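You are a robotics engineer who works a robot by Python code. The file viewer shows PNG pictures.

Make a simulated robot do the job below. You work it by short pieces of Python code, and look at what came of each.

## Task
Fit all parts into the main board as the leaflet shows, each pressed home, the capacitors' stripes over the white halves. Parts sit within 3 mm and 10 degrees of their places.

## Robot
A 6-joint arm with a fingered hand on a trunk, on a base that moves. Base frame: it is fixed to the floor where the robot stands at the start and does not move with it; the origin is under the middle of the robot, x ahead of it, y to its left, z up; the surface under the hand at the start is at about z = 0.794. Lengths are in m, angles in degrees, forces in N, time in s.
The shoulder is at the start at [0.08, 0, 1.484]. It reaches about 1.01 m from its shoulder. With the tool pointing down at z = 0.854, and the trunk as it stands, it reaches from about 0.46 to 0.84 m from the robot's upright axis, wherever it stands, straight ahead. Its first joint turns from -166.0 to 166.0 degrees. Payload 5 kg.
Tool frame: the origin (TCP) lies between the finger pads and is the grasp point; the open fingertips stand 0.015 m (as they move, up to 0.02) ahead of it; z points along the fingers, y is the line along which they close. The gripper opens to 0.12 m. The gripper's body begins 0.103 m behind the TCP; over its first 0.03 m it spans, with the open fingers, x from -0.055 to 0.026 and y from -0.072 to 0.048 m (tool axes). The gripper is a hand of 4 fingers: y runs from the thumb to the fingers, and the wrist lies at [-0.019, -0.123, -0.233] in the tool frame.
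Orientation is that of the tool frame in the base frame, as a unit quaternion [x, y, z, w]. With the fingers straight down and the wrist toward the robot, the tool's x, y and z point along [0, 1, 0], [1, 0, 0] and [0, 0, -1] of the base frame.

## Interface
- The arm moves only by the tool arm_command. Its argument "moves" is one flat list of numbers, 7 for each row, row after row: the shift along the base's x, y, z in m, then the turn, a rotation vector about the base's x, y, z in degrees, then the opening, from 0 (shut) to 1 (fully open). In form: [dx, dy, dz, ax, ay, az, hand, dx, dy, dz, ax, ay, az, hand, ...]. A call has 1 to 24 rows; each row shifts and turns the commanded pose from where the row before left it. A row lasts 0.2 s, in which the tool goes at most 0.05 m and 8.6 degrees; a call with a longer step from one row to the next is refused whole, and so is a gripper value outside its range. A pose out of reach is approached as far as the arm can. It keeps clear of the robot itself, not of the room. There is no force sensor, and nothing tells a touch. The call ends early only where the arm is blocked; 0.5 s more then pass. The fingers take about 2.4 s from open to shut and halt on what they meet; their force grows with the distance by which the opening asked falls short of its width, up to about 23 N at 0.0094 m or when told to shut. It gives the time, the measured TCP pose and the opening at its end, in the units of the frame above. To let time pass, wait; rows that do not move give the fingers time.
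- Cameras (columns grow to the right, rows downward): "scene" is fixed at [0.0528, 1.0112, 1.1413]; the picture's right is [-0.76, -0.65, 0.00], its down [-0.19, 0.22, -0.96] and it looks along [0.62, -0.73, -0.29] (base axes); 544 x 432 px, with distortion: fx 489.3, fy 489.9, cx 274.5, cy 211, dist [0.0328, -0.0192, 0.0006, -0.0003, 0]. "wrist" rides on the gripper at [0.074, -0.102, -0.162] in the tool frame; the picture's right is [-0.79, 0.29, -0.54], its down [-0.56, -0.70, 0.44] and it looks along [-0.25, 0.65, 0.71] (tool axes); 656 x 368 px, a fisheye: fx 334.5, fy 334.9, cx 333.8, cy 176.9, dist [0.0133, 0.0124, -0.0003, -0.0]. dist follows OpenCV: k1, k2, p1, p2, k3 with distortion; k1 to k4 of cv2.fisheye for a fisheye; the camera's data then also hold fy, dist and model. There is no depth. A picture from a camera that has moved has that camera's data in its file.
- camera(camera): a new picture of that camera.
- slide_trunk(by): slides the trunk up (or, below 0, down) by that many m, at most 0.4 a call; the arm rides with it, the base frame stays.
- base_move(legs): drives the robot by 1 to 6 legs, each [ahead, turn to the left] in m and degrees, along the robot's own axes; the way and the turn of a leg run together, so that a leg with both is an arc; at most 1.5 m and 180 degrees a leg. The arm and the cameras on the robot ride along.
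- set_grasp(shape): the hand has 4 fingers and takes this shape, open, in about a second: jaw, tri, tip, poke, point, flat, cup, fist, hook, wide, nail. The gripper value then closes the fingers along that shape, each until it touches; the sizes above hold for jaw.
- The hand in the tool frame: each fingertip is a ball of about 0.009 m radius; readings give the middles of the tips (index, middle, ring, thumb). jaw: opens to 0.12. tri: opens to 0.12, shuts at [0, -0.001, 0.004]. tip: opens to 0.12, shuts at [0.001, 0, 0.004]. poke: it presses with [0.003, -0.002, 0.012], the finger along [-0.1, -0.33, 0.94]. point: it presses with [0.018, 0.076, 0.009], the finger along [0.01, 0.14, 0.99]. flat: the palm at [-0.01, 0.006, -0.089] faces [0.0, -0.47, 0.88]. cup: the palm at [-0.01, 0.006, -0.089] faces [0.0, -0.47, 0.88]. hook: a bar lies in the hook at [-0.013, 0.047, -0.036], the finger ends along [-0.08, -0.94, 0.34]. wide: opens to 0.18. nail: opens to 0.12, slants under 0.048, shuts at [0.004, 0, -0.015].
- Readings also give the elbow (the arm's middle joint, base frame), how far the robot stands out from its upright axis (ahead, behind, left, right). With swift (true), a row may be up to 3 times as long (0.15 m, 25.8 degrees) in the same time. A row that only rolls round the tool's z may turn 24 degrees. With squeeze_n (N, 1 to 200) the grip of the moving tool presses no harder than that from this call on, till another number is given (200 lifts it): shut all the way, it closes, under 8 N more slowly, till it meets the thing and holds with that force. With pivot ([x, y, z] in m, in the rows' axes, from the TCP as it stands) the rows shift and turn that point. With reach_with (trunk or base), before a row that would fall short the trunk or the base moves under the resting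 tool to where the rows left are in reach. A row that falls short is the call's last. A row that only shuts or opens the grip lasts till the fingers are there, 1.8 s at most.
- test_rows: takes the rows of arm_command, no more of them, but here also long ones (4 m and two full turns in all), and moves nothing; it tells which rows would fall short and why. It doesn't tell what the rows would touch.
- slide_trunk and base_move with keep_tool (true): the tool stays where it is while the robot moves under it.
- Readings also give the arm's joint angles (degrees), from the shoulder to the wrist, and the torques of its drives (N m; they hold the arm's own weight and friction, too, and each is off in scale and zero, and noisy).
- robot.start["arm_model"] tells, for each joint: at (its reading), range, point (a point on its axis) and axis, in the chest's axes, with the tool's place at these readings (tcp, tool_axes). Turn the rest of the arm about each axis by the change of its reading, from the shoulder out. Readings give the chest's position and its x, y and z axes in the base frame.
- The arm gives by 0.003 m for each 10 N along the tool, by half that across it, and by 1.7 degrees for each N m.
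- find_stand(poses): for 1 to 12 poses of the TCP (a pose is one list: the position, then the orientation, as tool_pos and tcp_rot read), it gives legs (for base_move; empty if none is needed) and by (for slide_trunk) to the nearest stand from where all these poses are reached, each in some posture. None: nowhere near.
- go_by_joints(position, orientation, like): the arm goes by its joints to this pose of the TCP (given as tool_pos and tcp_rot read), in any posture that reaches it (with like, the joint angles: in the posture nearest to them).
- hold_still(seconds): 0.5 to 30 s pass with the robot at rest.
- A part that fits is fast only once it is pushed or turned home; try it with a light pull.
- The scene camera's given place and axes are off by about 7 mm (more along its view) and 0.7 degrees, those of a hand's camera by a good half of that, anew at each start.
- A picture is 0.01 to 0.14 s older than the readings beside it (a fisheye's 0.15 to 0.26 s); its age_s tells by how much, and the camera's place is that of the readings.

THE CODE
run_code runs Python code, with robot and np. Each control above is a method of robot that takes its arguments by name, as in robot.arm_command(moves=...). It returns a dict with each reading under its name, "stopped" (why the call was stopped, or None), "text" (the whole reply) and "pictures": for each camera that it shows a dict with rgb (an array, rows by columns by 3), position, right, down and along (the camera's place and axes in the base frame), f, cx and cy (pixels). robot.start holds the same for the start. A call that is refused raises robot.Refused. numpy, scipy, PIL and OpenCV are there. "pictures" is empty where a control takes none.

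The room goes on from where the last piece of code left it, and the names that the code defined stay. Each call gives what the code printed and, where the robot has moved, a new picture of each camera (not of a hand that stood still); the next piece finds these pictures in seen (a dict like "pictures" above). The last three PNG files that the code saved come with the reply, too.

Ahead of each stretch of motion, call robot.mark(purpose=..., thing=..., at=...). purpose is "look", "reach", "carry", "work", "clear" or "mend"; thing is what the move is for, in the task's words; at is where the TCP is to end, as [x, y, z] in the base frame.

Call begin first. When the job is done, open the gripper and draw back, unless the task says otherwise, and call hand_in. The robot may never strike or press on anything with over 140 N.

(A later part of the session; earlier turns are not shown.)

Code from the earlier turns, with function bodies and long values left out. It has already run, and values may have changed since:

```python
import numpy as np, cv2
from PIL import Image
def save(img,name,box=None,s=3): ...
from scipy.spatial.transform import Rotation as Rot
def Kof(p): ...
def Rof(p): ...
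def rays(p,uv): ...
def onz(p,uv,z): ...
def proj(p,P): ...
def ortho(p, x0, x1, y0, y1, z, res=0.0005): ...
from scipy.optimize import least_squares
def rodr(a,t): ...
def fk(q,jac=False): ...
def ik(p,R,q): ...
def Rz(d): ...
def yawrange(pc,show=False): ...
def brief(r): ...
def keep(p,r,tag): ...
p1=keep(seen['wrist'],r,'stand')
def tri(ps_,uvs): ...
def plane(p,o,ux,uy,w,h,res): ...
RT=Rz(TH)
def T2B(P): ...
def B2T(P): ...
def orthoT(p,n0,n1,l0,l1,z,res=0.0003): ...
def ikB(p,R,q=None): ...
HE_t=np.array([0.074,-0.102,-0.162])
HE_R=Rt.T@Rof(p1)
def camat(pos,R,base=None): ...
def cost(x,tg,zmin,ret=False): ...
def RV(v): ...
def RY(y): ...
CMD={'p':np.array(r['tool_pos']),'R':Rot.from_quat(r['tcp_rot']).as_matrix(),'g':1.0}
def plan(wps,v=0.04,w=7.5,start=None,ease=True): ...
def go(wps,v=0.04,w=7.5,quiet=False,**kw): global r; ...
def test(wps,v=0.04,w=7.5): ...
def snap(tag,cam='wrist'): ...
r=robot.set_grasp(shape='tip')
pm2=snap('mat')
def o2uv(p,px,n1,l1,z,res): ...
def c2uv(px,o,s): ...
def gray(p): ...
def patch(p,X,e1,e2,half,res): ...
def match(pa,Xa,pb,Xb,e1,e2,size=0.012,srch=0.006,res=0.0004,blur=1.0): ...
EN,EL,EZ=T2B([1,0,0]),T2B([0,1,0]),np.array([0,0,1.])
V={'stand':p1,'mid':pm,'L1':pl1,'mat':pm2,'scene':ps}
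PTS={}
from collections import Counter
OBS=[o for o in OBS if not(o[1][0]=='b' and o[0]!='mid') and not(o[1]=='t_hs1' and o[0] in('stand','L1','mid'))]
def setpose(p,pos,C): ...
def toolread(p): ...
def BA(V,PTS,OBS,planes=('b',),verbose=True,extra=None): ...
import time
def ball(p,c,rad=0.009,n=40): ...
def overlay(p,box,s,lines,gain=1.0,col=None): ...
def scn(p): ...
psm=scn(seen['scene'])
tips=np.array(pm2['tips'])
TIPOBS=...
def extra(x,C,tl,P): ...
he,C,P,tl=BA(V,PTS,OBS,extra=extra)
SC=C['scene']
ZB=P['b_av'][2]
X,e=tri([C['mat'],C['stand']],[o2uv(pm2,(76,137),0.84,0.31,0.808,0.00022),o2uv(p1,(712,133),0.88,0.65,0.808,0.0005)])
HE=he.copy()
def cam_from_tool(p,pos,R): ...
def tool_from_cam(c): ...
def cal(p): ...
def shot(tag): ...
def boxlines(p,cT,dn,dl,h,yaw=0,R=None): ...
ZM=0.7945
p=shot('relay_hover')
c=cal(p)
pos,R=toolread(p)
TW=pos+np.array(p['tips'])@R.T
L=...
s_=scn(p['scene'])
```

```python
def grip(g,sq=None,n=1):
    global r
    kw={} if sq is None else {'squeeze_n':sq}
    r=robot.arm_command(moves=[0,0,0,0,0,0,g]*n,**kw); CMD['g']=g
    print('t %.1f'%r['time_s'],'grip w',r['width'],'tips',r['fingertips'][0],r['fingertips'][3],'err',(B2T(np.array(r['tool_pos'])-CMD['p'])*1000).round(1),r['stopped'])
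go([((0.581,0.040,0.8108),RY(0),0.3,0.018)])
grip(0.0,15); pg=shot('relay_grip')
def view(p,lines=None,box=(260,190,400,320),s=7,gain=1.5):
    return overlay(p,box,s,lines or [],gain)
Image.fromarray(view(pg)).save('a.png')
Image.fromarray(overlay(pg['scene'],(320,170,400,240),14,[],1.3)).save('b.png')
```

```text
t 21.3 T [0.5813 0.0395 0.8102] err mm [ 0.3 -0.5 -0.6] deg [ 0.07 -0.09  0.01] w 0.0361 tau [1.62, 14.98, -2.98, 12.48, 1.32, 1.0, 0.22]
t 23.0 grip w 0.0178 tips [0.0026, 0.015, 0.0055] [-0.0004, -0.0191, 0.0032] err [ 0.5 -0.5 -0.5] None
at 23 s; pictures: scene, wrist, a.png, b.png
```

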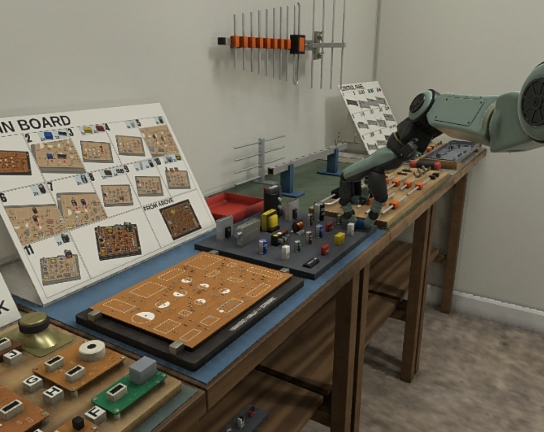

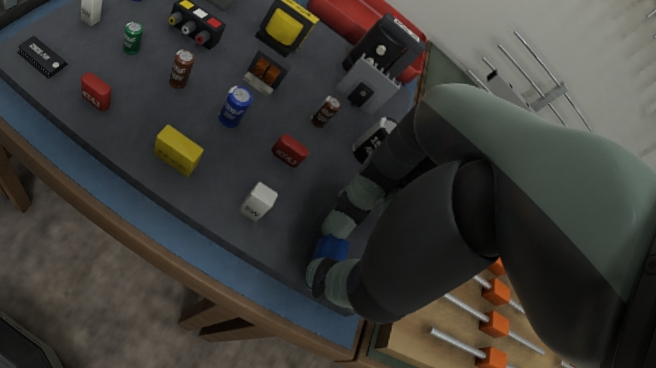

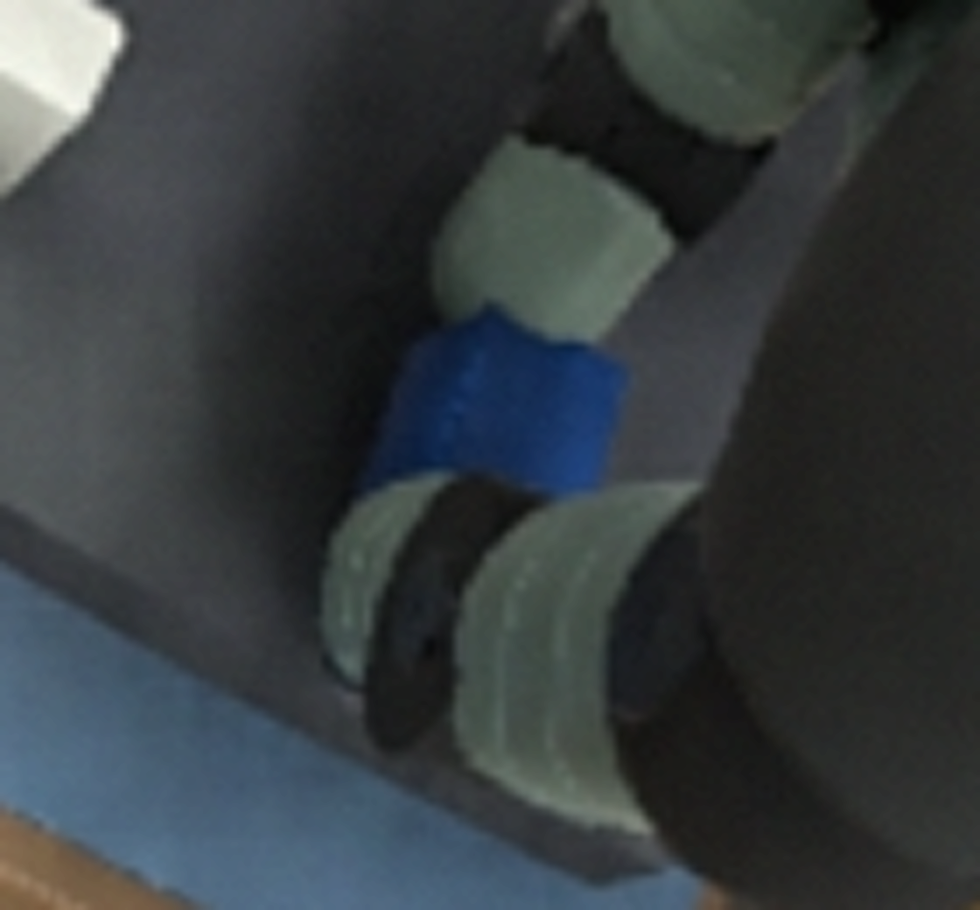

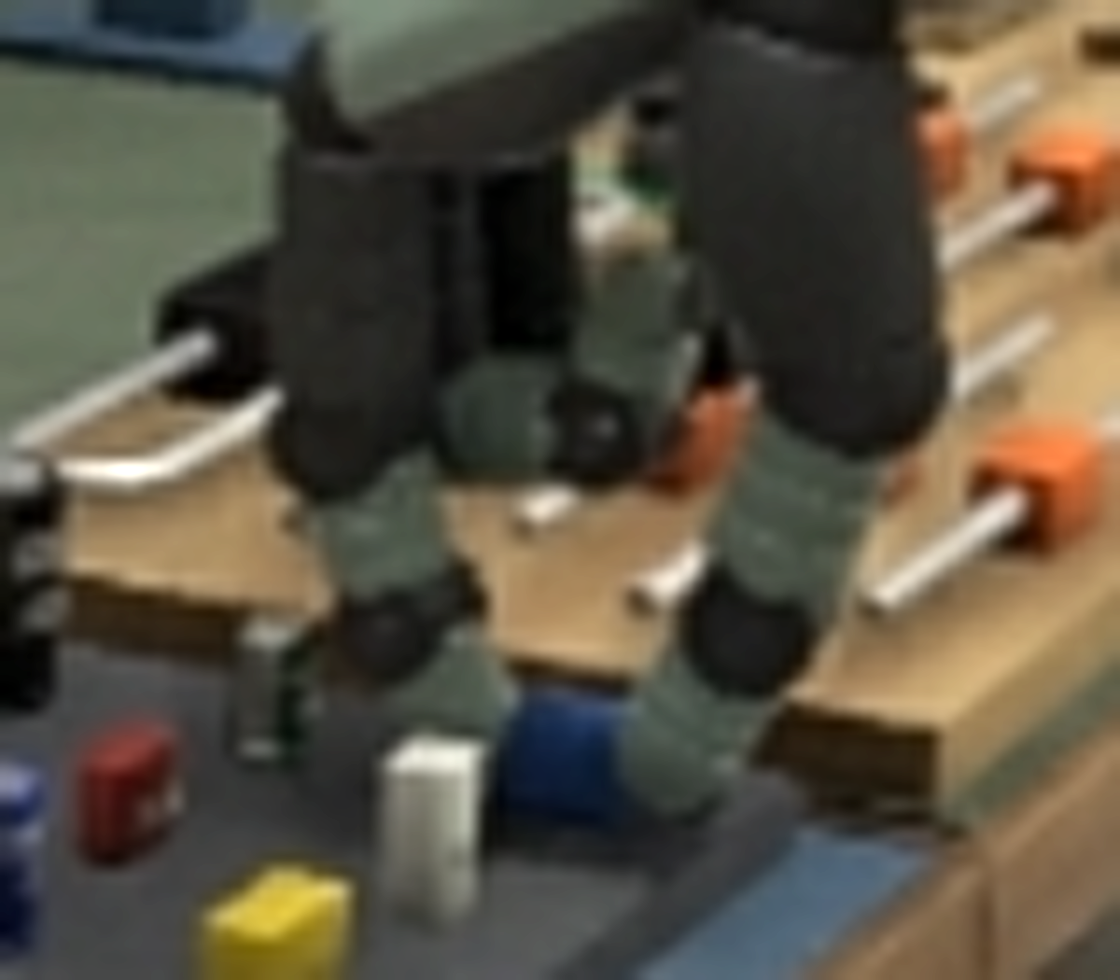

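```python
robot.mark(purpose='carry',thing='blue relay',at=[float(x) for x in T2B((0.6008,0.5293,0.821))])
go([((0.581,0.040,0.824),RY(0),0,0.007),((0.581,0.040,0.865),RY(0),0,0.02)]); pl=shot('relay_lift')
print(r['fingertips'])
Image.fromarray(np.hstack([view(pg,s=5),view(pl,s=5)])).save('a.png')
Image.fromarray(overlay(pl['scene'],(330,170,390,240),14,[],1.3)).save('b.png')
Image.fromarray(np.clip(orthoT(cal(pl),0.555,0.61,0.01,0.11,ZM,0.0001)*2.5,0,255).astype(np.uint8)).save('c.png')
```

```text
t 24.5 T [0.5815 0.0417 0.8642] err mm [ 0.5  1.7 -0.8] deg [ 0.07 -0.09  0.01] w 0.0179 tau [0.83, 16.13, -2.73, 11.81, 1.33, 0.98, 0.08]
[[0.0026, 0.015, 0.0055], [-0.0109, -0.0027, -0.069], [-0.0334, -0.005, -0.0781], [-0.0004, -0.0191, 0.0032]]
at 25 s; pictures: scene, wrist, a.png, b.png, c.png
```

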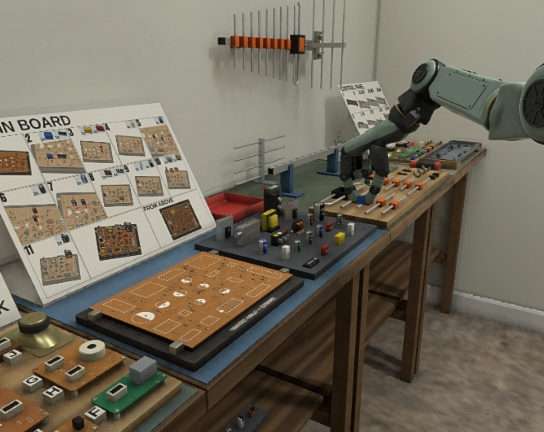

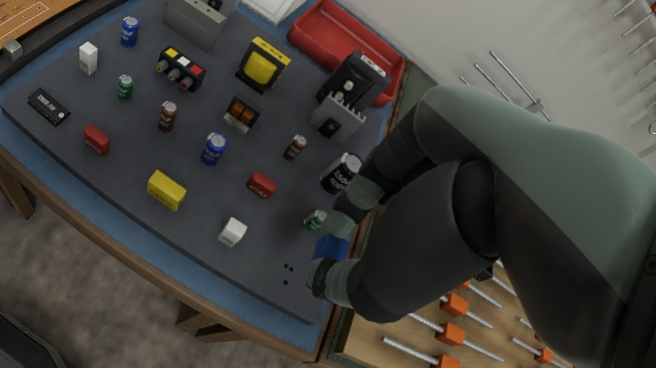

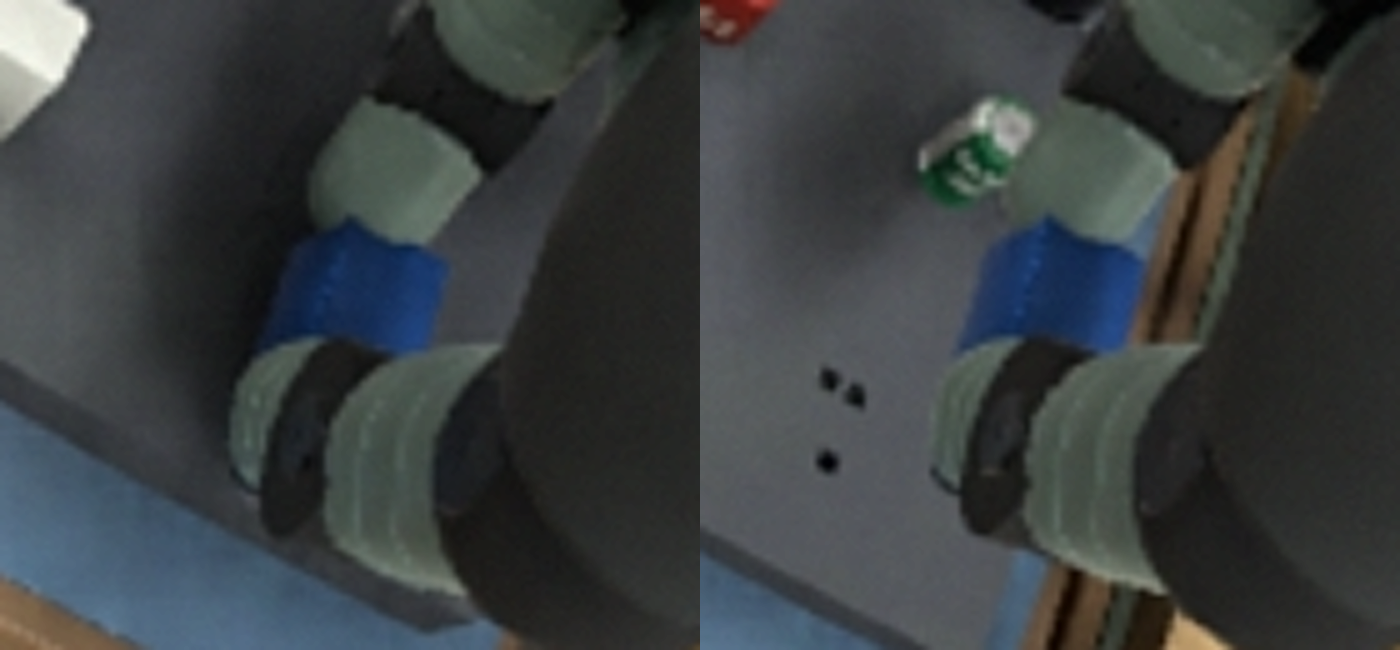

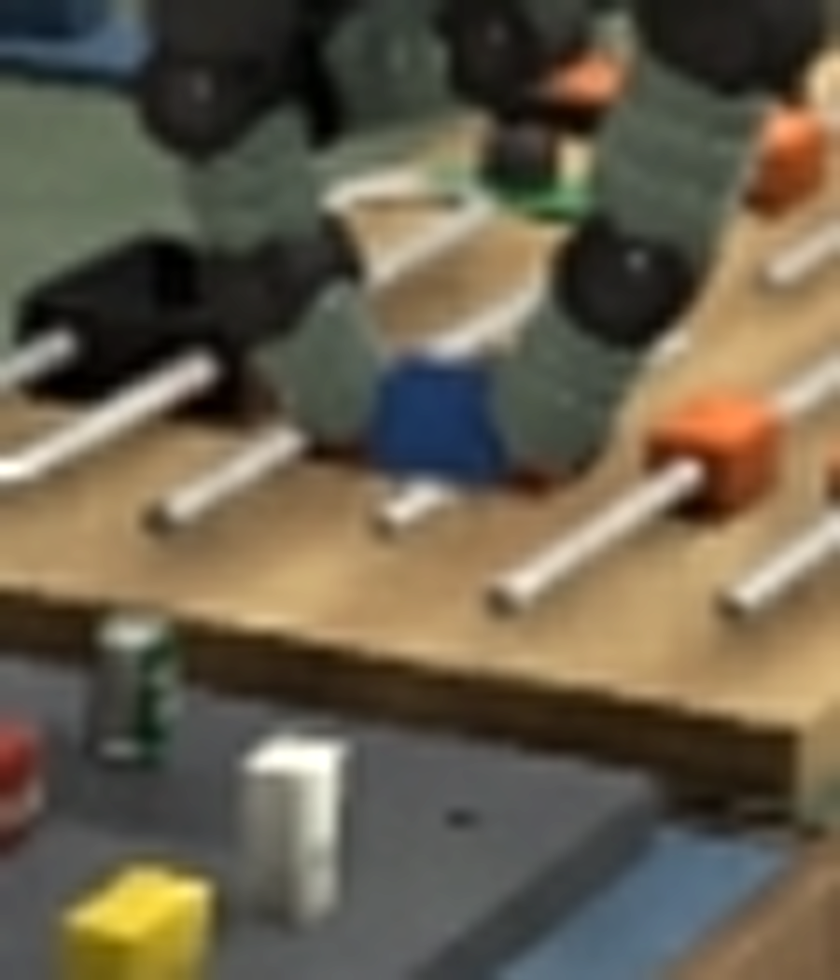

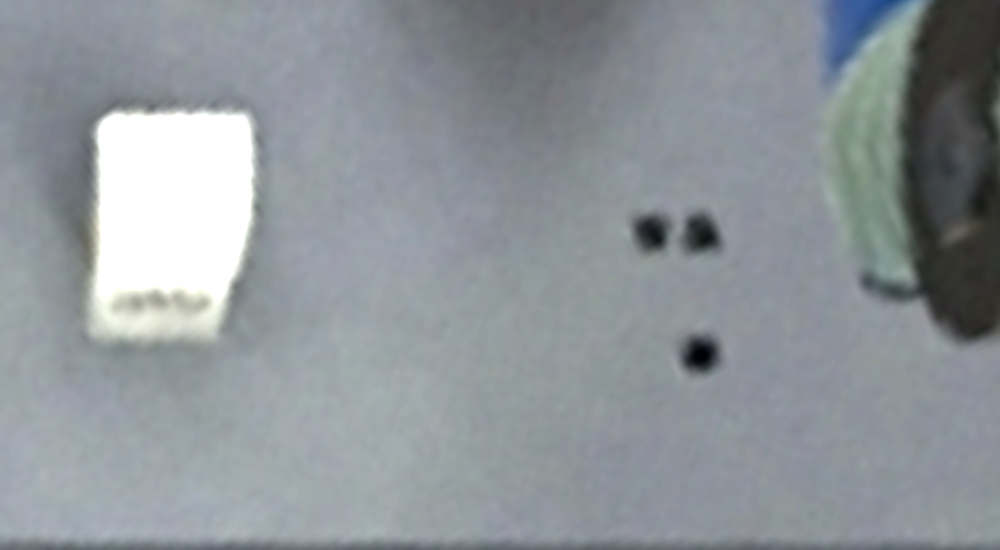

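```python
def chk(wps):
    q=np.array(r['joint angles']); rows,_=plan(wps); p_=CMD['p'].copy(); R_=CMD['R'].copy(); lo=q.copy(); hi=q.copy(); allok=True
    for row in rows:
        p_=p_+row[:3]; R_=Rot.from_rotvec(np.radians(row[3:6])).as_matrix()@R_
        q,ok=ikB(p_,R_,q); allok&=bool(ok); lo=np.minimum(lo,q); hi=np.maximum(hi,q)
    print('ik ok',allok,'lo',lo.round(0),'hi',hi.round(0)); return allok
W=[((0.60,0.46,0.865),RY(-80),0),((0.6008,0.529,0.836),RY(-90),0,0.03)]
if chk(W):
    go(W); ph=shot('relay_over')
    Image.fromarray(view(ph,box=(230,170,400,330),s=7)).save('a.png')
    Image.fromarray(overlay(ph['scene'],(150,270,240,350),12,[],1.3)).save('b.png')
    Image.fromarray(orthoT(cal(ph),0.56,0.78,0.33,0.61,ZB,0.0002)).save('c.png')
```

```text
ik ok True lo [ -34.   -7.    0.   67.  -38. -109.  -50.] hi [ 48.  21.   0. 107.  28. -64. 120.]
t 27.8 T [0.6026 0.5319 0.8343] err mm [ 1.8  2.9 -1.7] deg [-0.23  0.02  0.12] w 0.0179 tau [1.5, 17.49, -2.72, 10.69, -0.95, -0.46, 0.28]
at 28 s; pictures: scene, wrist, a.png, b.png, c.png
```

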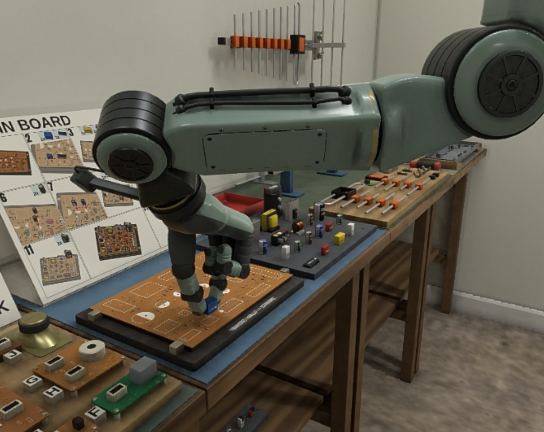

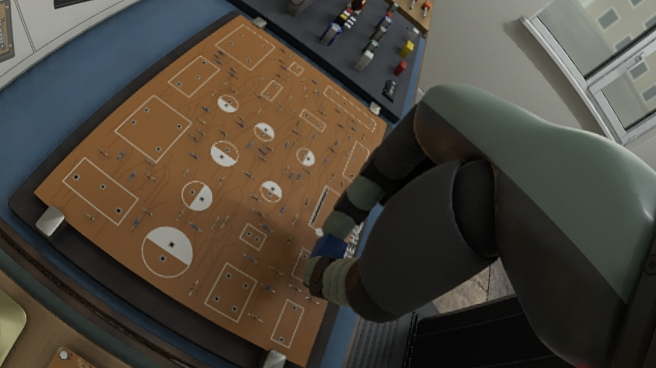

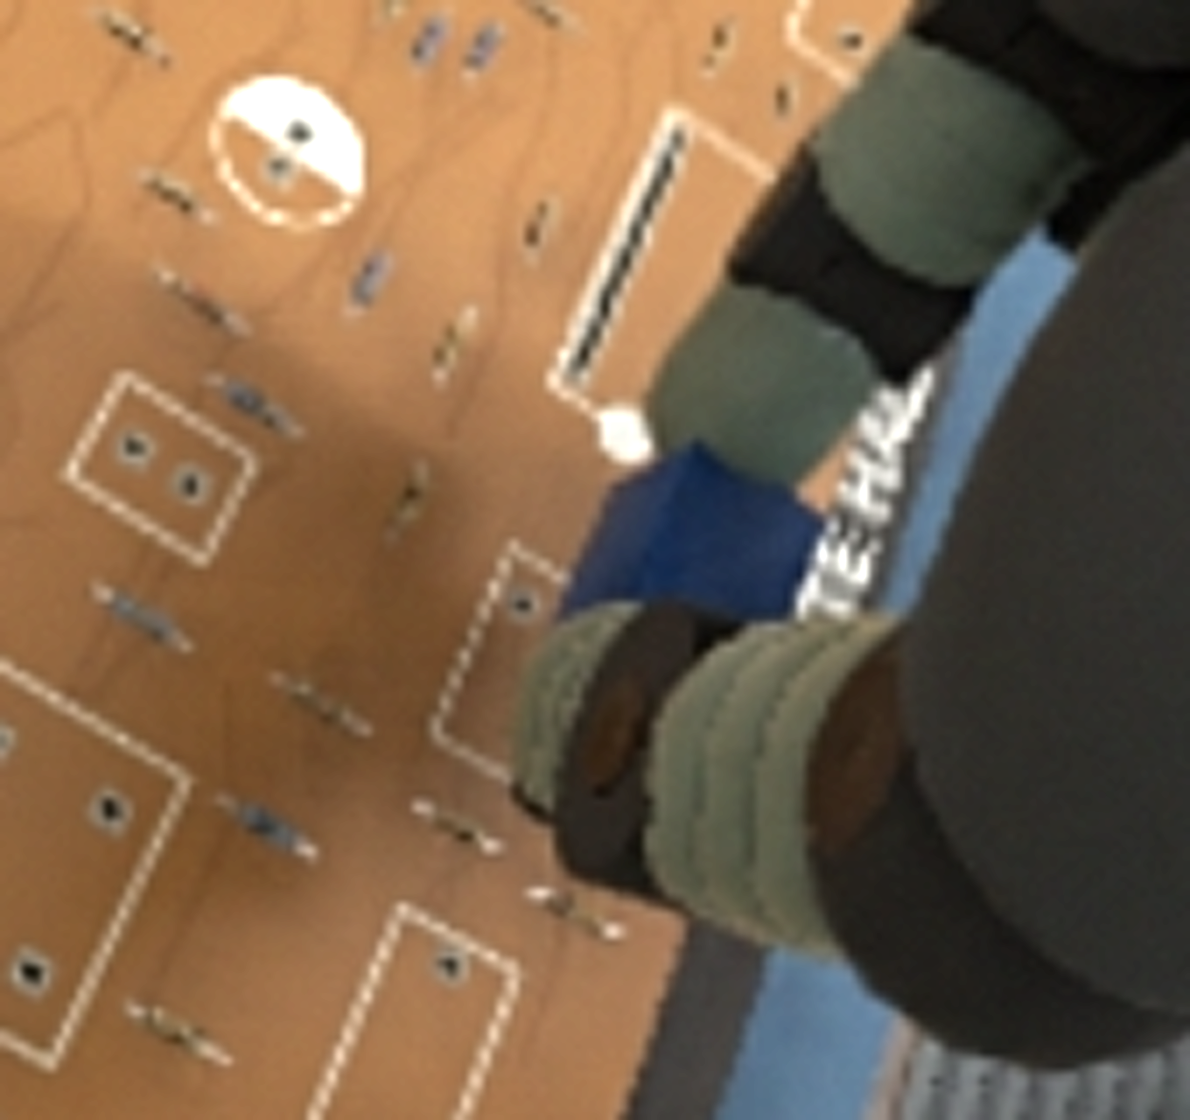

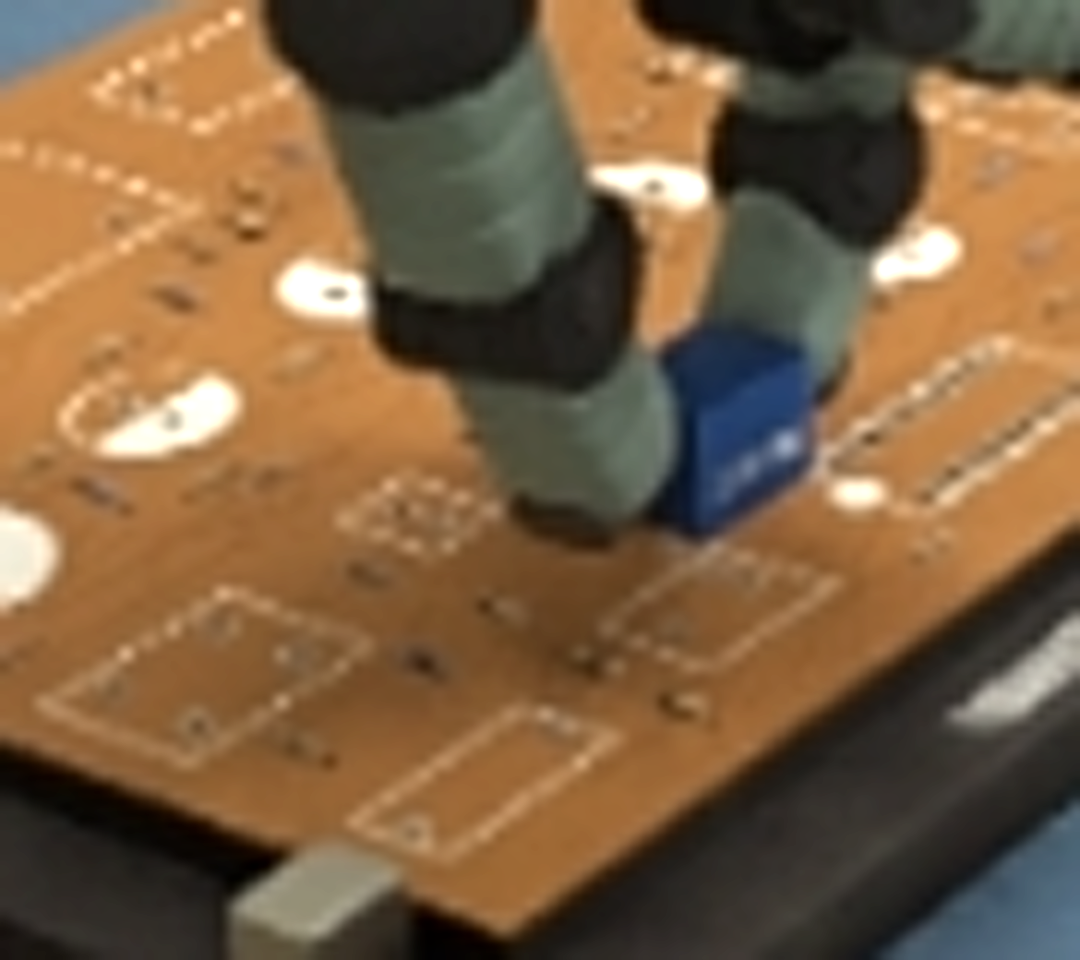

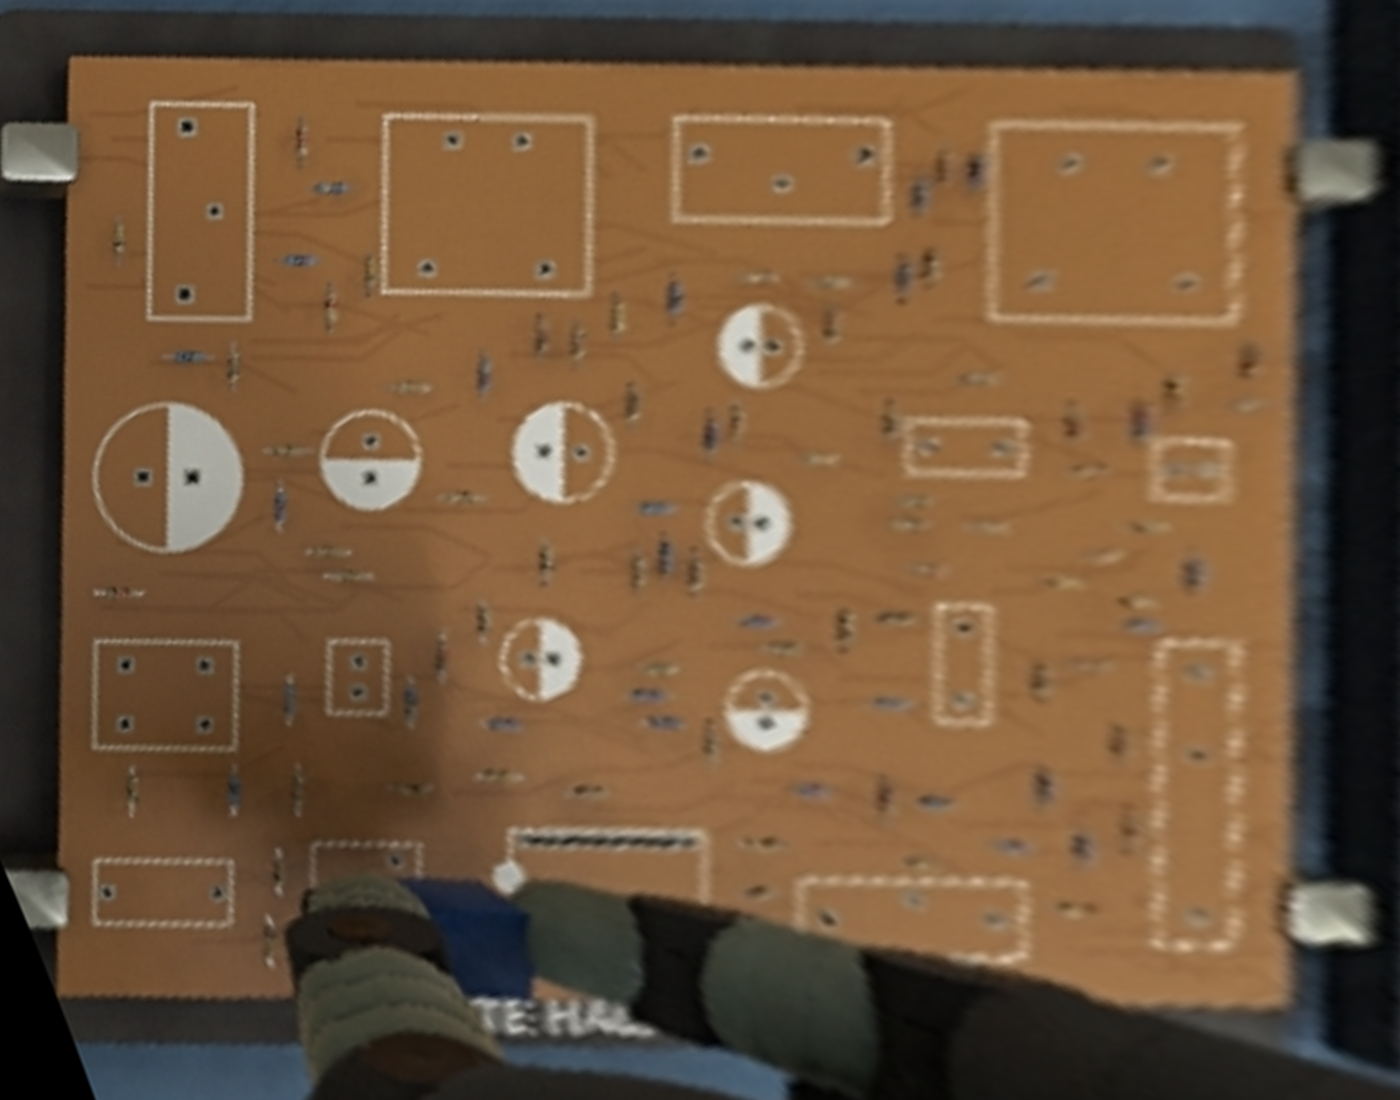

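```python
def handmask(p,grow=4):
    m=np.zeros((368,656),np.uint8)
    cv2.fillPoly(m,[np.array([(428,82),(470,84),(560,118),(610,128),(656,150),(656,368),(545,368),(500,262),(465,295),(400,345),(350,340),(335,300),(355,260),(375,205),(360,170),(385,135),(412,105)],np.int32)],1)
    if p['model']=='fisheye':
        c=cam_from_tool(p,np.zeros(3),np.eye(3)); tips=np.array(p['tips'])
        for tip,base,rad in((tips[0],(385,150),0.012),(tips[3],(390,290),0.0135)):
            b=ball(c,tip,rad); pts=np.vstack([b,np.array(base)+[[-18,-25],[25,-20],[-25,45],[25,45]]])
            cv2.fillConvexPoly(m,cv2.convexHull(pts.astype(np.int32)),1)
        if p['width']<0.05:
            cv2.fillConvexPoly(m,cv2.convexHull(np.vstack([ball(c,tips[0],0.012),ball(c,tips[3],0.012)]).astype(np.int32)),1)
    return cv2.dilate(m,np.ones((2*grow+1,2*grow+1),np.uint8))>0
def clear_of_hand(p,X,e1,e2,sz):
    if p['model']!='fisheye': return True
    if '_hm' not in p: p['_hm']=handmask(p)
    uv=proj(p,[X+a*sz*e1+b*sz*e2 for a in(-1,0,1) for b in(-1,0,1)]).round().astype(int)
    if (uv<0).any() or (uv[:,0]>655).any() or (uv[:,1]>367).any(): return False
    return not p['_hm'][uv[:,1],uv[:,0]].any()
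V['over']=ph
CC=dict(C); CC['over']=cal(ph)
PTS=dict(P); OBS=[o for o in OBS if o[1][0]!='b']
for i,n in enumerate(np.arange(0.592,0.765,0.021)):
    for j,l in enumerate(np.arange(0.352,0.585,0.021)):
        X=T2B([n,l,ZB]); k='b%d_%d'%(i,j)
        if not clear_of_hand(CC['mid'],X,EN,EL,0.012): continue
        o=[]
        for vn in('stand','scene','L1','mat','over'):
            if not clear_of_hand(CC[vn],X,EN,EL,0.012): continue
            uv,sc_=match(CC['mid'],X,CC[vn],X,EN,EL,0.012,0.005 if vn=='over' else 0.002,0.0003,2.5)
            if uv is not None and sc_>0.8: o.append((vn,k,uv,0.2 if vn=='over' else 0.2))
        if o: PTS[k]=X; OBS+=o+[('mid',k,proj(CC['mid'],X)[0],0.15)]
print(Counter((o[0],o[1][0]) for o in OBS))
t0=time.time(); he,C,P,tl=BA(V,PTS,OBS,extra=extra); print(time.time()-t0)
print(extra(None,C,tl,P).round(1), np.mean([P[k][2] for k in P if k[0]=='b']))
for k in tl:
    Rr=tl[k][1]; print(k,B2T(tl[k][0]).round(4),np.degrees(B2T(Rot.from_matrix(Rr@RY(0).T).as_rotvec())).round(2))
```

```text
Counter({('mid', 'b'): 88, ('stand', 'b'): 65, ('scene', 'b'): 45, ('scene', 'l'): 41, ('stand', 'l'): 40, ('mid', 'l'): 21, ('mat', 't'): 20, ('scene', 't'): 20, ('L1', 'l'): 18, ('mat', 'l'): 7, ('stand', 't'): 7, ('over', 'b'): 2, ('mid', 't'): 1, ('mat', 'b'): 1, ('L1', 'b'): 1})
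HE [-0.68  1.78  1.3  -0.01  0.51 -0.04] +- [0.67 0.6  0.88 0.07 0.06 0.1 ]
stand [ 0.16  2.09 -0.11  0.07 -0.01  0.25] rms px 0.09 112
mid [-0.48 -1.23  0.3  -0.04  0.03 -0.11] rms px 0.07 110
L1 [ 0.76 -0.13 -0.82  0.05 -0.01 -0.14] rms px 0.15 19
mat [-0.32 -0.84 -0.13 -0.05  0.   -0.01] rms px 0.07 28
scene [ 4.3  -3.73  1.97  0.29  0.62  0.35] rms px 0.15 106
over [-0.15  0.13  0.75 -0.08 -0.05  0.  ] rms px 0.55 2
20.186692714691162
[ 0.4  1.1 -0.8 -0.6  0.2  1.6  1.4  0.3] 0.8041156950294258
stand [0.7017 0.1806 1.0808] [ 0.07 -0.02  1.31]
mid [0.6656 0.364  0.9983] [-1.400e-01 -1.000e-02 -1.208e+01]
L1 [0.7956 0.3369 0.8836] [-20.09  -3.09 -50.24]
mat [0.6568 0.0195 0.9825] [  0.06  -0.08 -11.81]
over [0.6017 0.5313 0.8351] [ -0.21  -0.28 -89.85]
at 28 s; pictures: none, as the robot has not moved
```

```python
CC=dict(C); CC['over']=cal(ph); PTS=dict(P)
OBS=[o for o in OBS if o[0]!='over']
def pnp(p,X,UV,sig=0.3,prior=(3,0.5)):
    X=np.array(X); UV=np.array(UV); R_=Rof(p); o=p['position']
    mk=lambda x:setpose(p,o+x[:3]*1e-3,Rot.from_rotvec(np.radians(x[3:])).as_matrix()@R_)
    s=least_squares(lambda x:np.r_[((proj(mk(x),X)-UV)/sig).ravel(),x[:3]/prior[0],x[3:]/prior[1]],np.zeros(6),loss='soft_l1')
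    q=mk(s.x); return q,s.x,np.linalg.norm(proj(q,X)-UV,axis=1)
for it,sr in enumerate((0.012,0.002)):
    o=[]
    for k in P:
        if k[0]!='b' or not clear_of_hand(CC['over'],P[k],EN,EL,0.014): continue
        uv,sc_=match(C['mid'],P[k],CC['over'],P[k],EN,EL,0.012,sr,0.0003,2.5)
        if uv is not None and sc_>0.7: o.append(('over',k,uv,0.25))
    CC['over'],x,e=pnp(CC['over'],[P[a[1]] for a in o],[a[2] for a in o]); print(len(o),x.round(2),np.median(e),e.max())
OBS+=o
he,C,P,tl=BA(V,PTS,OBS,extra=extra)
print(extra(None,C,tl,P).round(1), np.mean([P[k][2] for k in P if k[0]=='b']))
for k in tl:
    Rr=tl[k][1]; print(k,B2T(tl[k][0]).round(4),np.degrees(B2T(Rot.from_matrix(Rr@RY(0).T).as_rotvec())).round(2))
```

```text
75 [-1.57 -6.04  1.44 -0.04 -0.06  0.5 ] 0.21725991653479113 9.80017065921986
75 [ 0.   -0.03 -0.03 -0.    0.01  0.01] 0.1907258666435065 1.1519616521440343
HE [ 1.91  3.35 -0.71  0.12  0.52  0.17] +- [0.58 0.55 0.87 0.05 0.05 0.1 ]
stand [ 0.53  1.92  0.07  0.1  -0.04  0.12] rms px 0.11 112
mid [ 0.07 -0.1   0.39 -0.01  0.04 -0.27] rms px 0.09 110
L1 [ 0.48  0.91 -1.07  0.06  0.   -0.17] rms px 0.15 19
mat [-0.94 -1.33 -0.1  -0.06  0.04 -0.03] rms px 0.09 28
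scene [ 7.67  5.45  3.47  0.28  0.63 -0.05] rms px 0.17 106
over [-0.18 -1.42  0.69 -0.11 -0.01  0.33] rms px 0.13 75
[ 1.1  1.6 -0.1 -0.1  0.6  3.4  2.   1.8] 0.8044134432921287
stand [0.702  0.1804 1.081 ] [ 0.09 -0.05  1.18]
mid [0.6663 0.365  0.9984] [ -0.1   -0.   -12.24]
L1 [0.7955 0.338  0.8834] [-20.08  -3.07 -50.26]
mat [0.6562 0.0191 0.9825] [  0.05  -0.04 -11.83]
over [0.6015 0.5298 0.835 ] [ -0.26  -0.27 -89.53]
at 28 s; pictures: none, as the robot has not moved
```

```python
import inspect
PRI=[1.3,1.3,0.8,.12,.12,.25]
def BA(V,PTS,OBS,planes=('b',),verbose=True,extra=None):
    vn=list(V); pn=sorted({o[1] for o in OBS}); vi={k:i for i,k in enumerate(vn)}; pi={k:i for i,k in enumerate(pn)}
    TRD={k:toolread(V[k]) for k in vn if k!='scene'}
    nv=len(vn); P0=np.array([PTS[k] for k in pn])
    by={k:[o for o in OBS if o[0]==k] for k in vn}
    idx={k:np.array([pi[o[1]] for o in by[k]],int) for k in vn}; UV={k:np.array([o[2] for o in by[k]]).reshape(-1,2) for k in vn}; SG={k:np.array([o[3] for o in by[k]]) for k in vn}
    pl=[np.array([i for k,i in pi.items() if k[0]==c],int) for c in planes]
    def cams(x):
        he=x[:6]; out={}; tl={}
        for k in vn:
            d=x[6+6*vi[k]:12+6*vi[k]]
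            if k=='scene': out[k]=setpose(V[k],V[k]['position']+d[:3]*1e-3,Rot.from_rotvec(np.radians(d[3:])).as_matrix()@Rof(V[k]))
            else:
                pos=TRD[k][0]+d[:3]*1e-3; R=Rot.from_rotvec(np.radians(d[3:])).as_matrix()@TRD[k][1]; tl[k]=(pos,R)
                out[k]=setpose(V[k],pos+R@(HE_t+he[:3]*1e-3),R@Rot.from_rotvec(np.radians(he[3:])).as_matrix()@HE_R)
        return out,tl
    def f(x):
        C,tl=cams(x); P=P0+x[6+6*nv:].reshape(-1,3)*1e-3; res=[x[:3]/3.0,x[3:6]/0.35]
        for k in vn:
            d=x[6+6*vi[k]:12+6*vi[k]]
            res.append(d/([8,8,8,.8,.8,.8] if k=='scene' else PRI))
            if len(idx[k]):
                e=((proj(C[k],P[idx[k]])-UV[k])/SG[k][:,None]).ravel(); res.append(np.sign(e)*np.sqrt(2*4*(np.sqrt(1+e*e/4)-1)))
        for ii in pl:
            if len(ii): res.append((P[ii,2]-P[ii,2].mean())/0.00005)
        if extra: res.append(extra(x,C,tl,{k:P[i] for k,i in pi.items()}))
        return np.concatenate(res)
    s=least_squares(f,np.zeros(6+6*nv+3*len(pn)),method='trf',max_nfev=25)
    C,tl=cams(s.x); P=P0+s.x[6+6*nv:].reshape(-1,3)*1e-3; cov=np.linalg.pinv(s.jac.T@s.jac)
    if verbose:
        print('HE',s.x[:6].round(2),'+-',np.sqrt(np.diag(cov)[:6]).round(2))
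        for k in vn: print(k,s.x[6+6*vi[k]:12+6*vi[k]].round(2),'rms px',np.sqrt(np.mean((proj(C[k],P[idx[k]])-UV[k])**2)).round(2),len(idx[k]))
    return s.x[:6],C,{k:P[i] for k,i in pi.items()},tl
PTS=dict(P)
he,C,P,tl=BA(V,PTS,OBS,extra=extra); ZB=np.mean([P[k][2] for k in P if k[0]=='b']); SC=C['scene']
print(extra(None,C,tl,P).round(1),ZB)
for k in P:
    if k[0]=='t': print(k,(B2T(P[k])*1000).round(1))
Image.fromarray(orthoT(C['over'],0.56,0.78,0.33,0.61,ZB,0.0002)).save('a.png')
Image.fromarray(orthoT(C['mid'],0.56,0.78,0.33,0.61,ZB,0.0002)).save('b.png')
```

```text
HE [0.45 2.05 0.08 0.09 0.48 0.07] +- [0.9  0.84 1.06 0.07 0.07 0.18]
stand [0.46 2.55 0.24 0.12 0.01 0.16] rms px 0.09 112
mid [-0.2   0.55  0.59 -0.03  0.08 -0.25] rms px 0.08 110
L1 [ 1.09  1.23 -1.37 -0.02  0.04 -0.34] rms px 0.13 19
mat [-1.16 -1.25  0.03 -0.02 -0.   -0.07] rms px 0.06 28
scene [4.59 4.06 2.8  0.27 0.63 0.07] rms px 0.16 106
over [-0.31 -3.18  0.47 -0.09 -0.06  0.38] rms px 0.13 75
[ 0.6  1.1 -0.8 -0.5  0.3  2.1  1.6  0.6] 0.8033878449768956
t_av [683.6 209.2 813.3]
t_big [683.6  35.3 830.2]
t_blue1 [682.7 271.9 819. ]
t_blue2 [631.4 139.3 818.5]
t_brown1 [631.6 184.5 818.4]
t_brown2 [682.   84.1 818. ]
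t_choke [681.5 138.5 818.5]
t_fly [786.6  64.3 860.6]
t_green1 [632.2 229.8 813.5]
t_green2 [631.3  39.3 813.1]
t_hs1 [790.5 243.8 834.2]
t_hs2 [735.7  63.5 834.6]
t_icdot [581.5 253.6 798. ]
t_red1 [581.6 213.5 809.6]
t_red2 [630.6  92.3 809.5]
t_relay [580.3  40.1 810.2]
t_trafo [741.9 153.4 833.3]
t_tuner [737.2 238.4 833.1]
t_white2 [580.6  94.7 818.2]
t_yellow [581.1 149.2 813.1]
at 28 s; pictures: a.png, b.png
```

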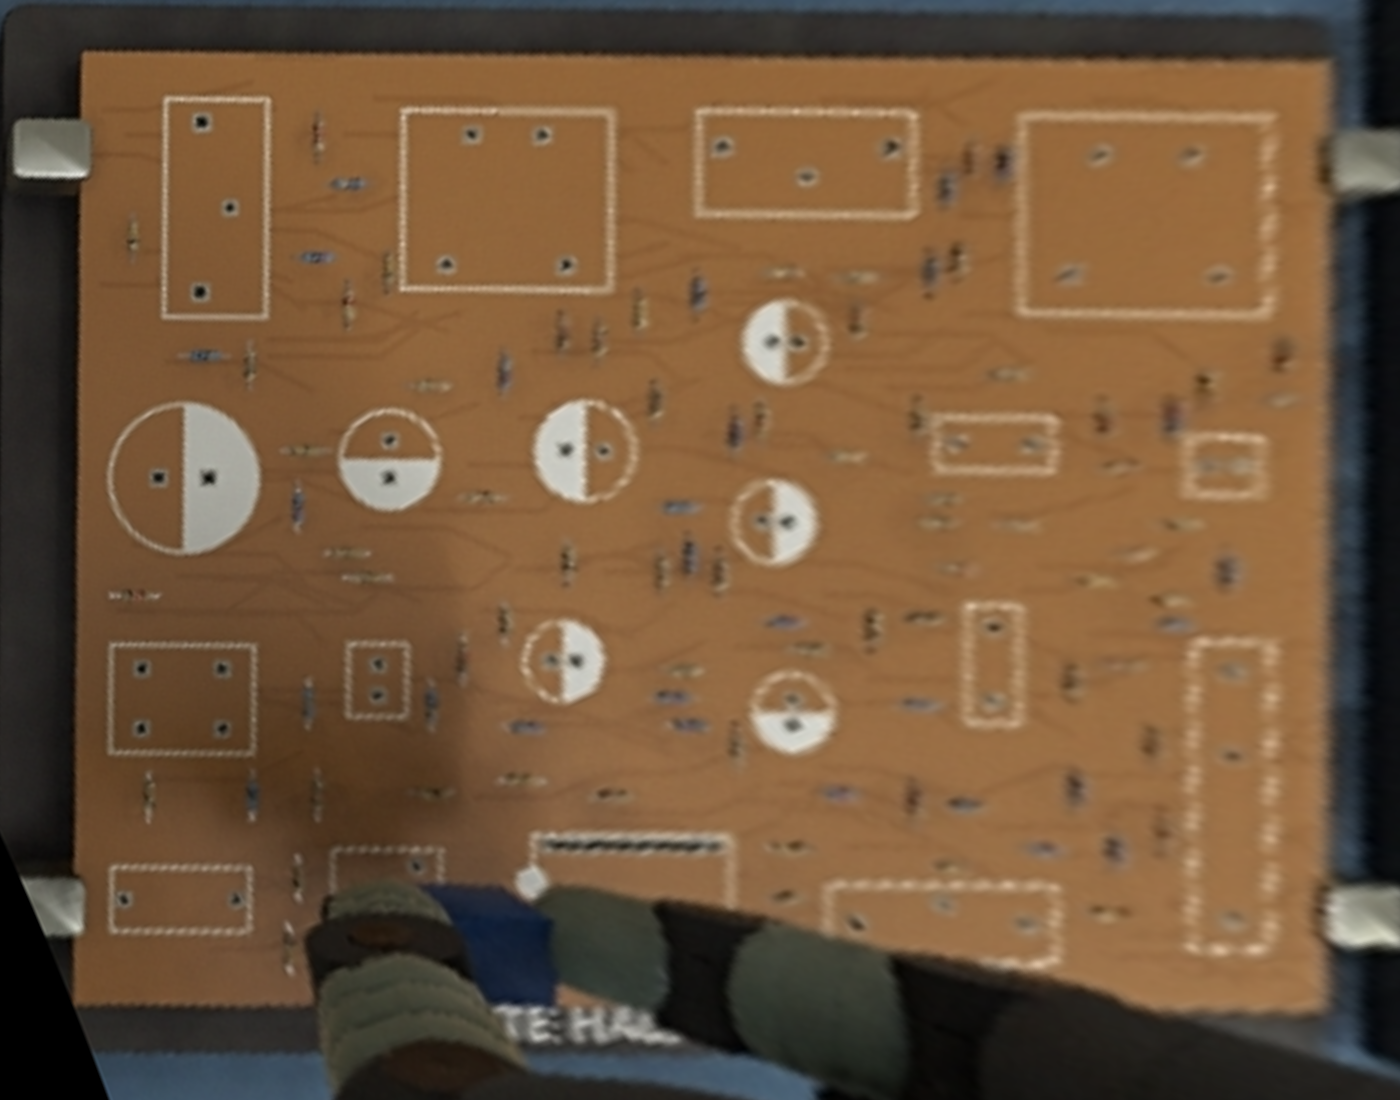

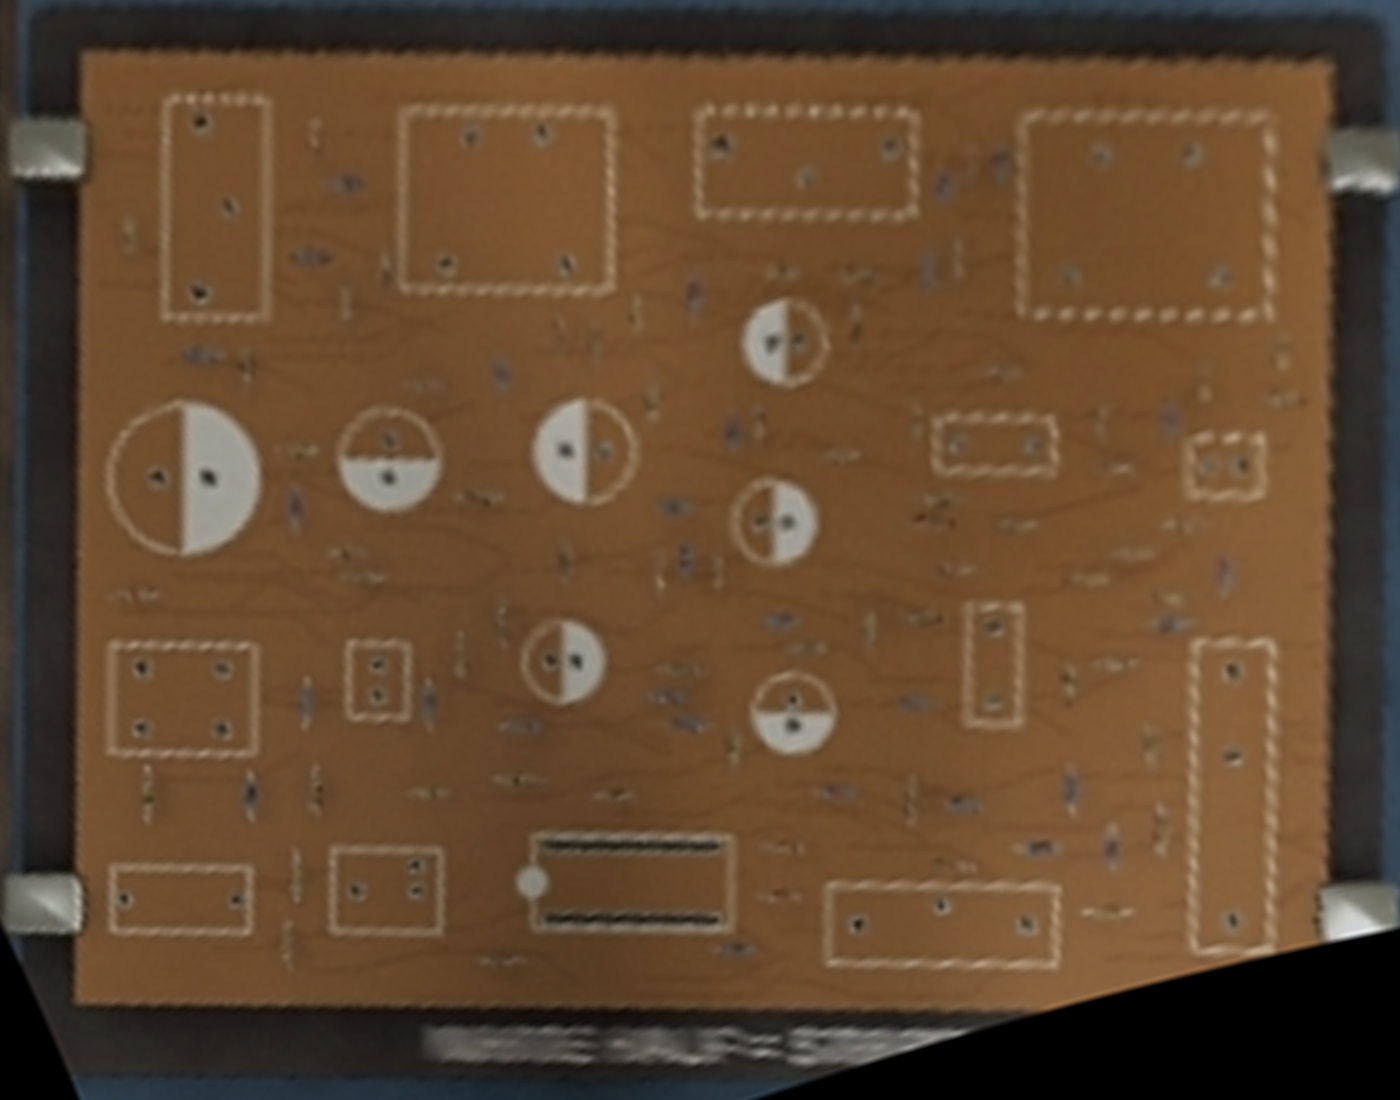

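```python
HE=he.copy()
oldRT=RT.copy(); TH=9.01; RT=Rz(TH); EN,EL=T2B([1,0,0]),T2B([0,1,0])
from scipy.optimize import minimize
from scipy.ndimage import map_coordinates
def o2T(px): return B2T(oldRT@np.array([0.78-px[1]*0.0002,0.61-px[0]*0.0002,ZB]))[:2]
REC=dict(hsL=(164,99,269,318),trafo=(402,109,613,291),hsR=(697,110,916,215),fly=(1020,116,1272,316),redA=(935,416,1056,471),whiteA=(1186,436,1265,497),choke=(110,645,257,754),whiteB=(347,643,409,719),
  redB=(965,605,1023,725),tuner=(1191,641,1274,951),yellow=(111,867,251,932),relay=(332,849,441,932),ic=(534,835,733,930),av=(828,885,1059,965))
CIR=dict(big=(184,478,75),blueA=(390,459,50),blueB=(586,451,51),brownA=(786,342,42),brownB=(775,522,42),greenA=(564,661,41),greenB=(793,712,41))
def samp(p,nl,z,ch):
    uv=proj(p,T2B(np.c_[nl,np.full(len(nl),z)])); return map_coordinates(ch,[uv[:,1],uv[:,0]],order=3,prefilter=False,mode='nearest')
BLU={k:cv2.GaussianBlur(C[k]['rgb'][...,2].astype(np.float32),(0,0),0.5) for k in('mid','over','stand')}
FOOT={}
for k,b in REC.items():
    c0=o2T(((b[0]+b[2])/2,(b[1]+b[3])/2)); x0=np.r_[c0*1000,(b[3]-b[1])*0.2,(b[2]-b[0])*0.2]; out=[]
    for vn in('mid','over'):
        if not clear_of_hand(C[vn],T2B([*c0,ZB]),EN*x0[2]/2000,EL*x0[3]/2000,1.0): continue
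        def f(x):
            t=np.linspace(-.45,.45,40); o=np.ones(40)*.5
            q=np.vstack([np.c_[t,o],np.c_[t,-o],np.c_[o,t],np.c_[-o,t]])
            if k=='ic': q=q[~((q[:,1]==.5)&(abs(q[:,0])<.25))]
            return -samp(C[vn],(x[:2]+q*x[2:])/1000,ZB,BLU[vn]).mean()
        s=minimize(f,x0,method='Nelder-Mead',options=dict(initial_simplex=np.vstack([x0,x0+np.eye(4)*0.3]),xatol=0.01,fatol=1e-3)); out.append(s.x)
    print(k,x0.round(1),[o.round(2) for o in out]); FOOT[k]=np.mean(out,0) if out else x0
for k,b in CIR.items():
    c0=o2T(b[:2]); x0=np.r_[c0*1000,b[2]*0.4]; print(k,x0.round(2)); FOOT[k]=np.r_[x0,x0[2]]
Image.fromarray(orthoT(C['mat'],0.555,0.835,0.0,0.32,0.7935,0.0002)).save('a.png')
```

```text
hsL [734.4 571.7  43.8  21. ] [array([734.56, 571.89,  43.49,  20.23]), array([734.58, 571.93,  43.53,  20.36])]
trafo [736.5 513.5  36.4  42.2] [array([736.56, 513.78,  35.67,  41.67]), array([736.59, 513.72,  35.65,  41.59])]
hsR [744.4 453.8  21.   43.8] [array([744.42, 453.9 ,  20.61,  42.92]), array([744.39, 453.96,  20.59,  42.8 ])]
fly [734.2 385.8  40.   50.4] [array([734.4 , 385.88,  39.66,  49.49]), array([734.4 , 386.11,  39.49,  49.43])]
redA [688.5 415.6  11.   24.2] [array([688.36, 415.7 ,  10.43,  23.23]), array([688.45, 415.93,  10.57,  22.88])]
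whiteA [684.2 369.6  12.2  15.8] [array([684.23, 369.53,  11.45,  14.02]), array([684.42, 370.05,  11.51,  13.03])]
choke [636.2 577.6  21.8  29.4] [array([636.3 , 577.82,  21.58,  28.66]), array([636.37, 578.  ,  21.61,  28.59])]
whiteB [640.1 538.8  15.2  12.4] [array([640.33, 538.84,  14.53,  11.68]), array([640.4 , 538.94,  14.5 ,  11.68])]
redB [644.2 415.6  24.   11.6] [array([644.22, 415.65,  23.2 ,  10.27]), array([644.36, 415.86,  23.4 ,  10.21])]
tuner [618.3 367.7  62.   16.6] [array([618.15, 367.78,  61.49,  15.59])]
yellow [596.2 577.9  13.   28. ] [array([596.24, 577.96,  12.73,  27.14]), array([596.27, 578.06,  12.77,  27.47])]
relay [598.3 536.8  16.6  21.8] [array([598.29, 536.87,  16.33,  21.47])]
ic [600.2 487.4  19.   39.8] [array([600.27, 487.66,  18.31,  39.26])]
av [592.1 425.3  16.   46.2] [array([592.17, 425.64,  15.55,  45.43])]
big [680.48 577.85  30.  ]
blueA [684.56 536.67  20.  ]
blueB [686.43 497.48  20.4 ]
brownA [708.5  457.63  16.8 ]
brownB [672.49 459.59  16.8 ]
greenA [644.4 501.6  16.4]
greenB [634.51 455.73  16.4 ]
at 28 s; pictures: a.png
```

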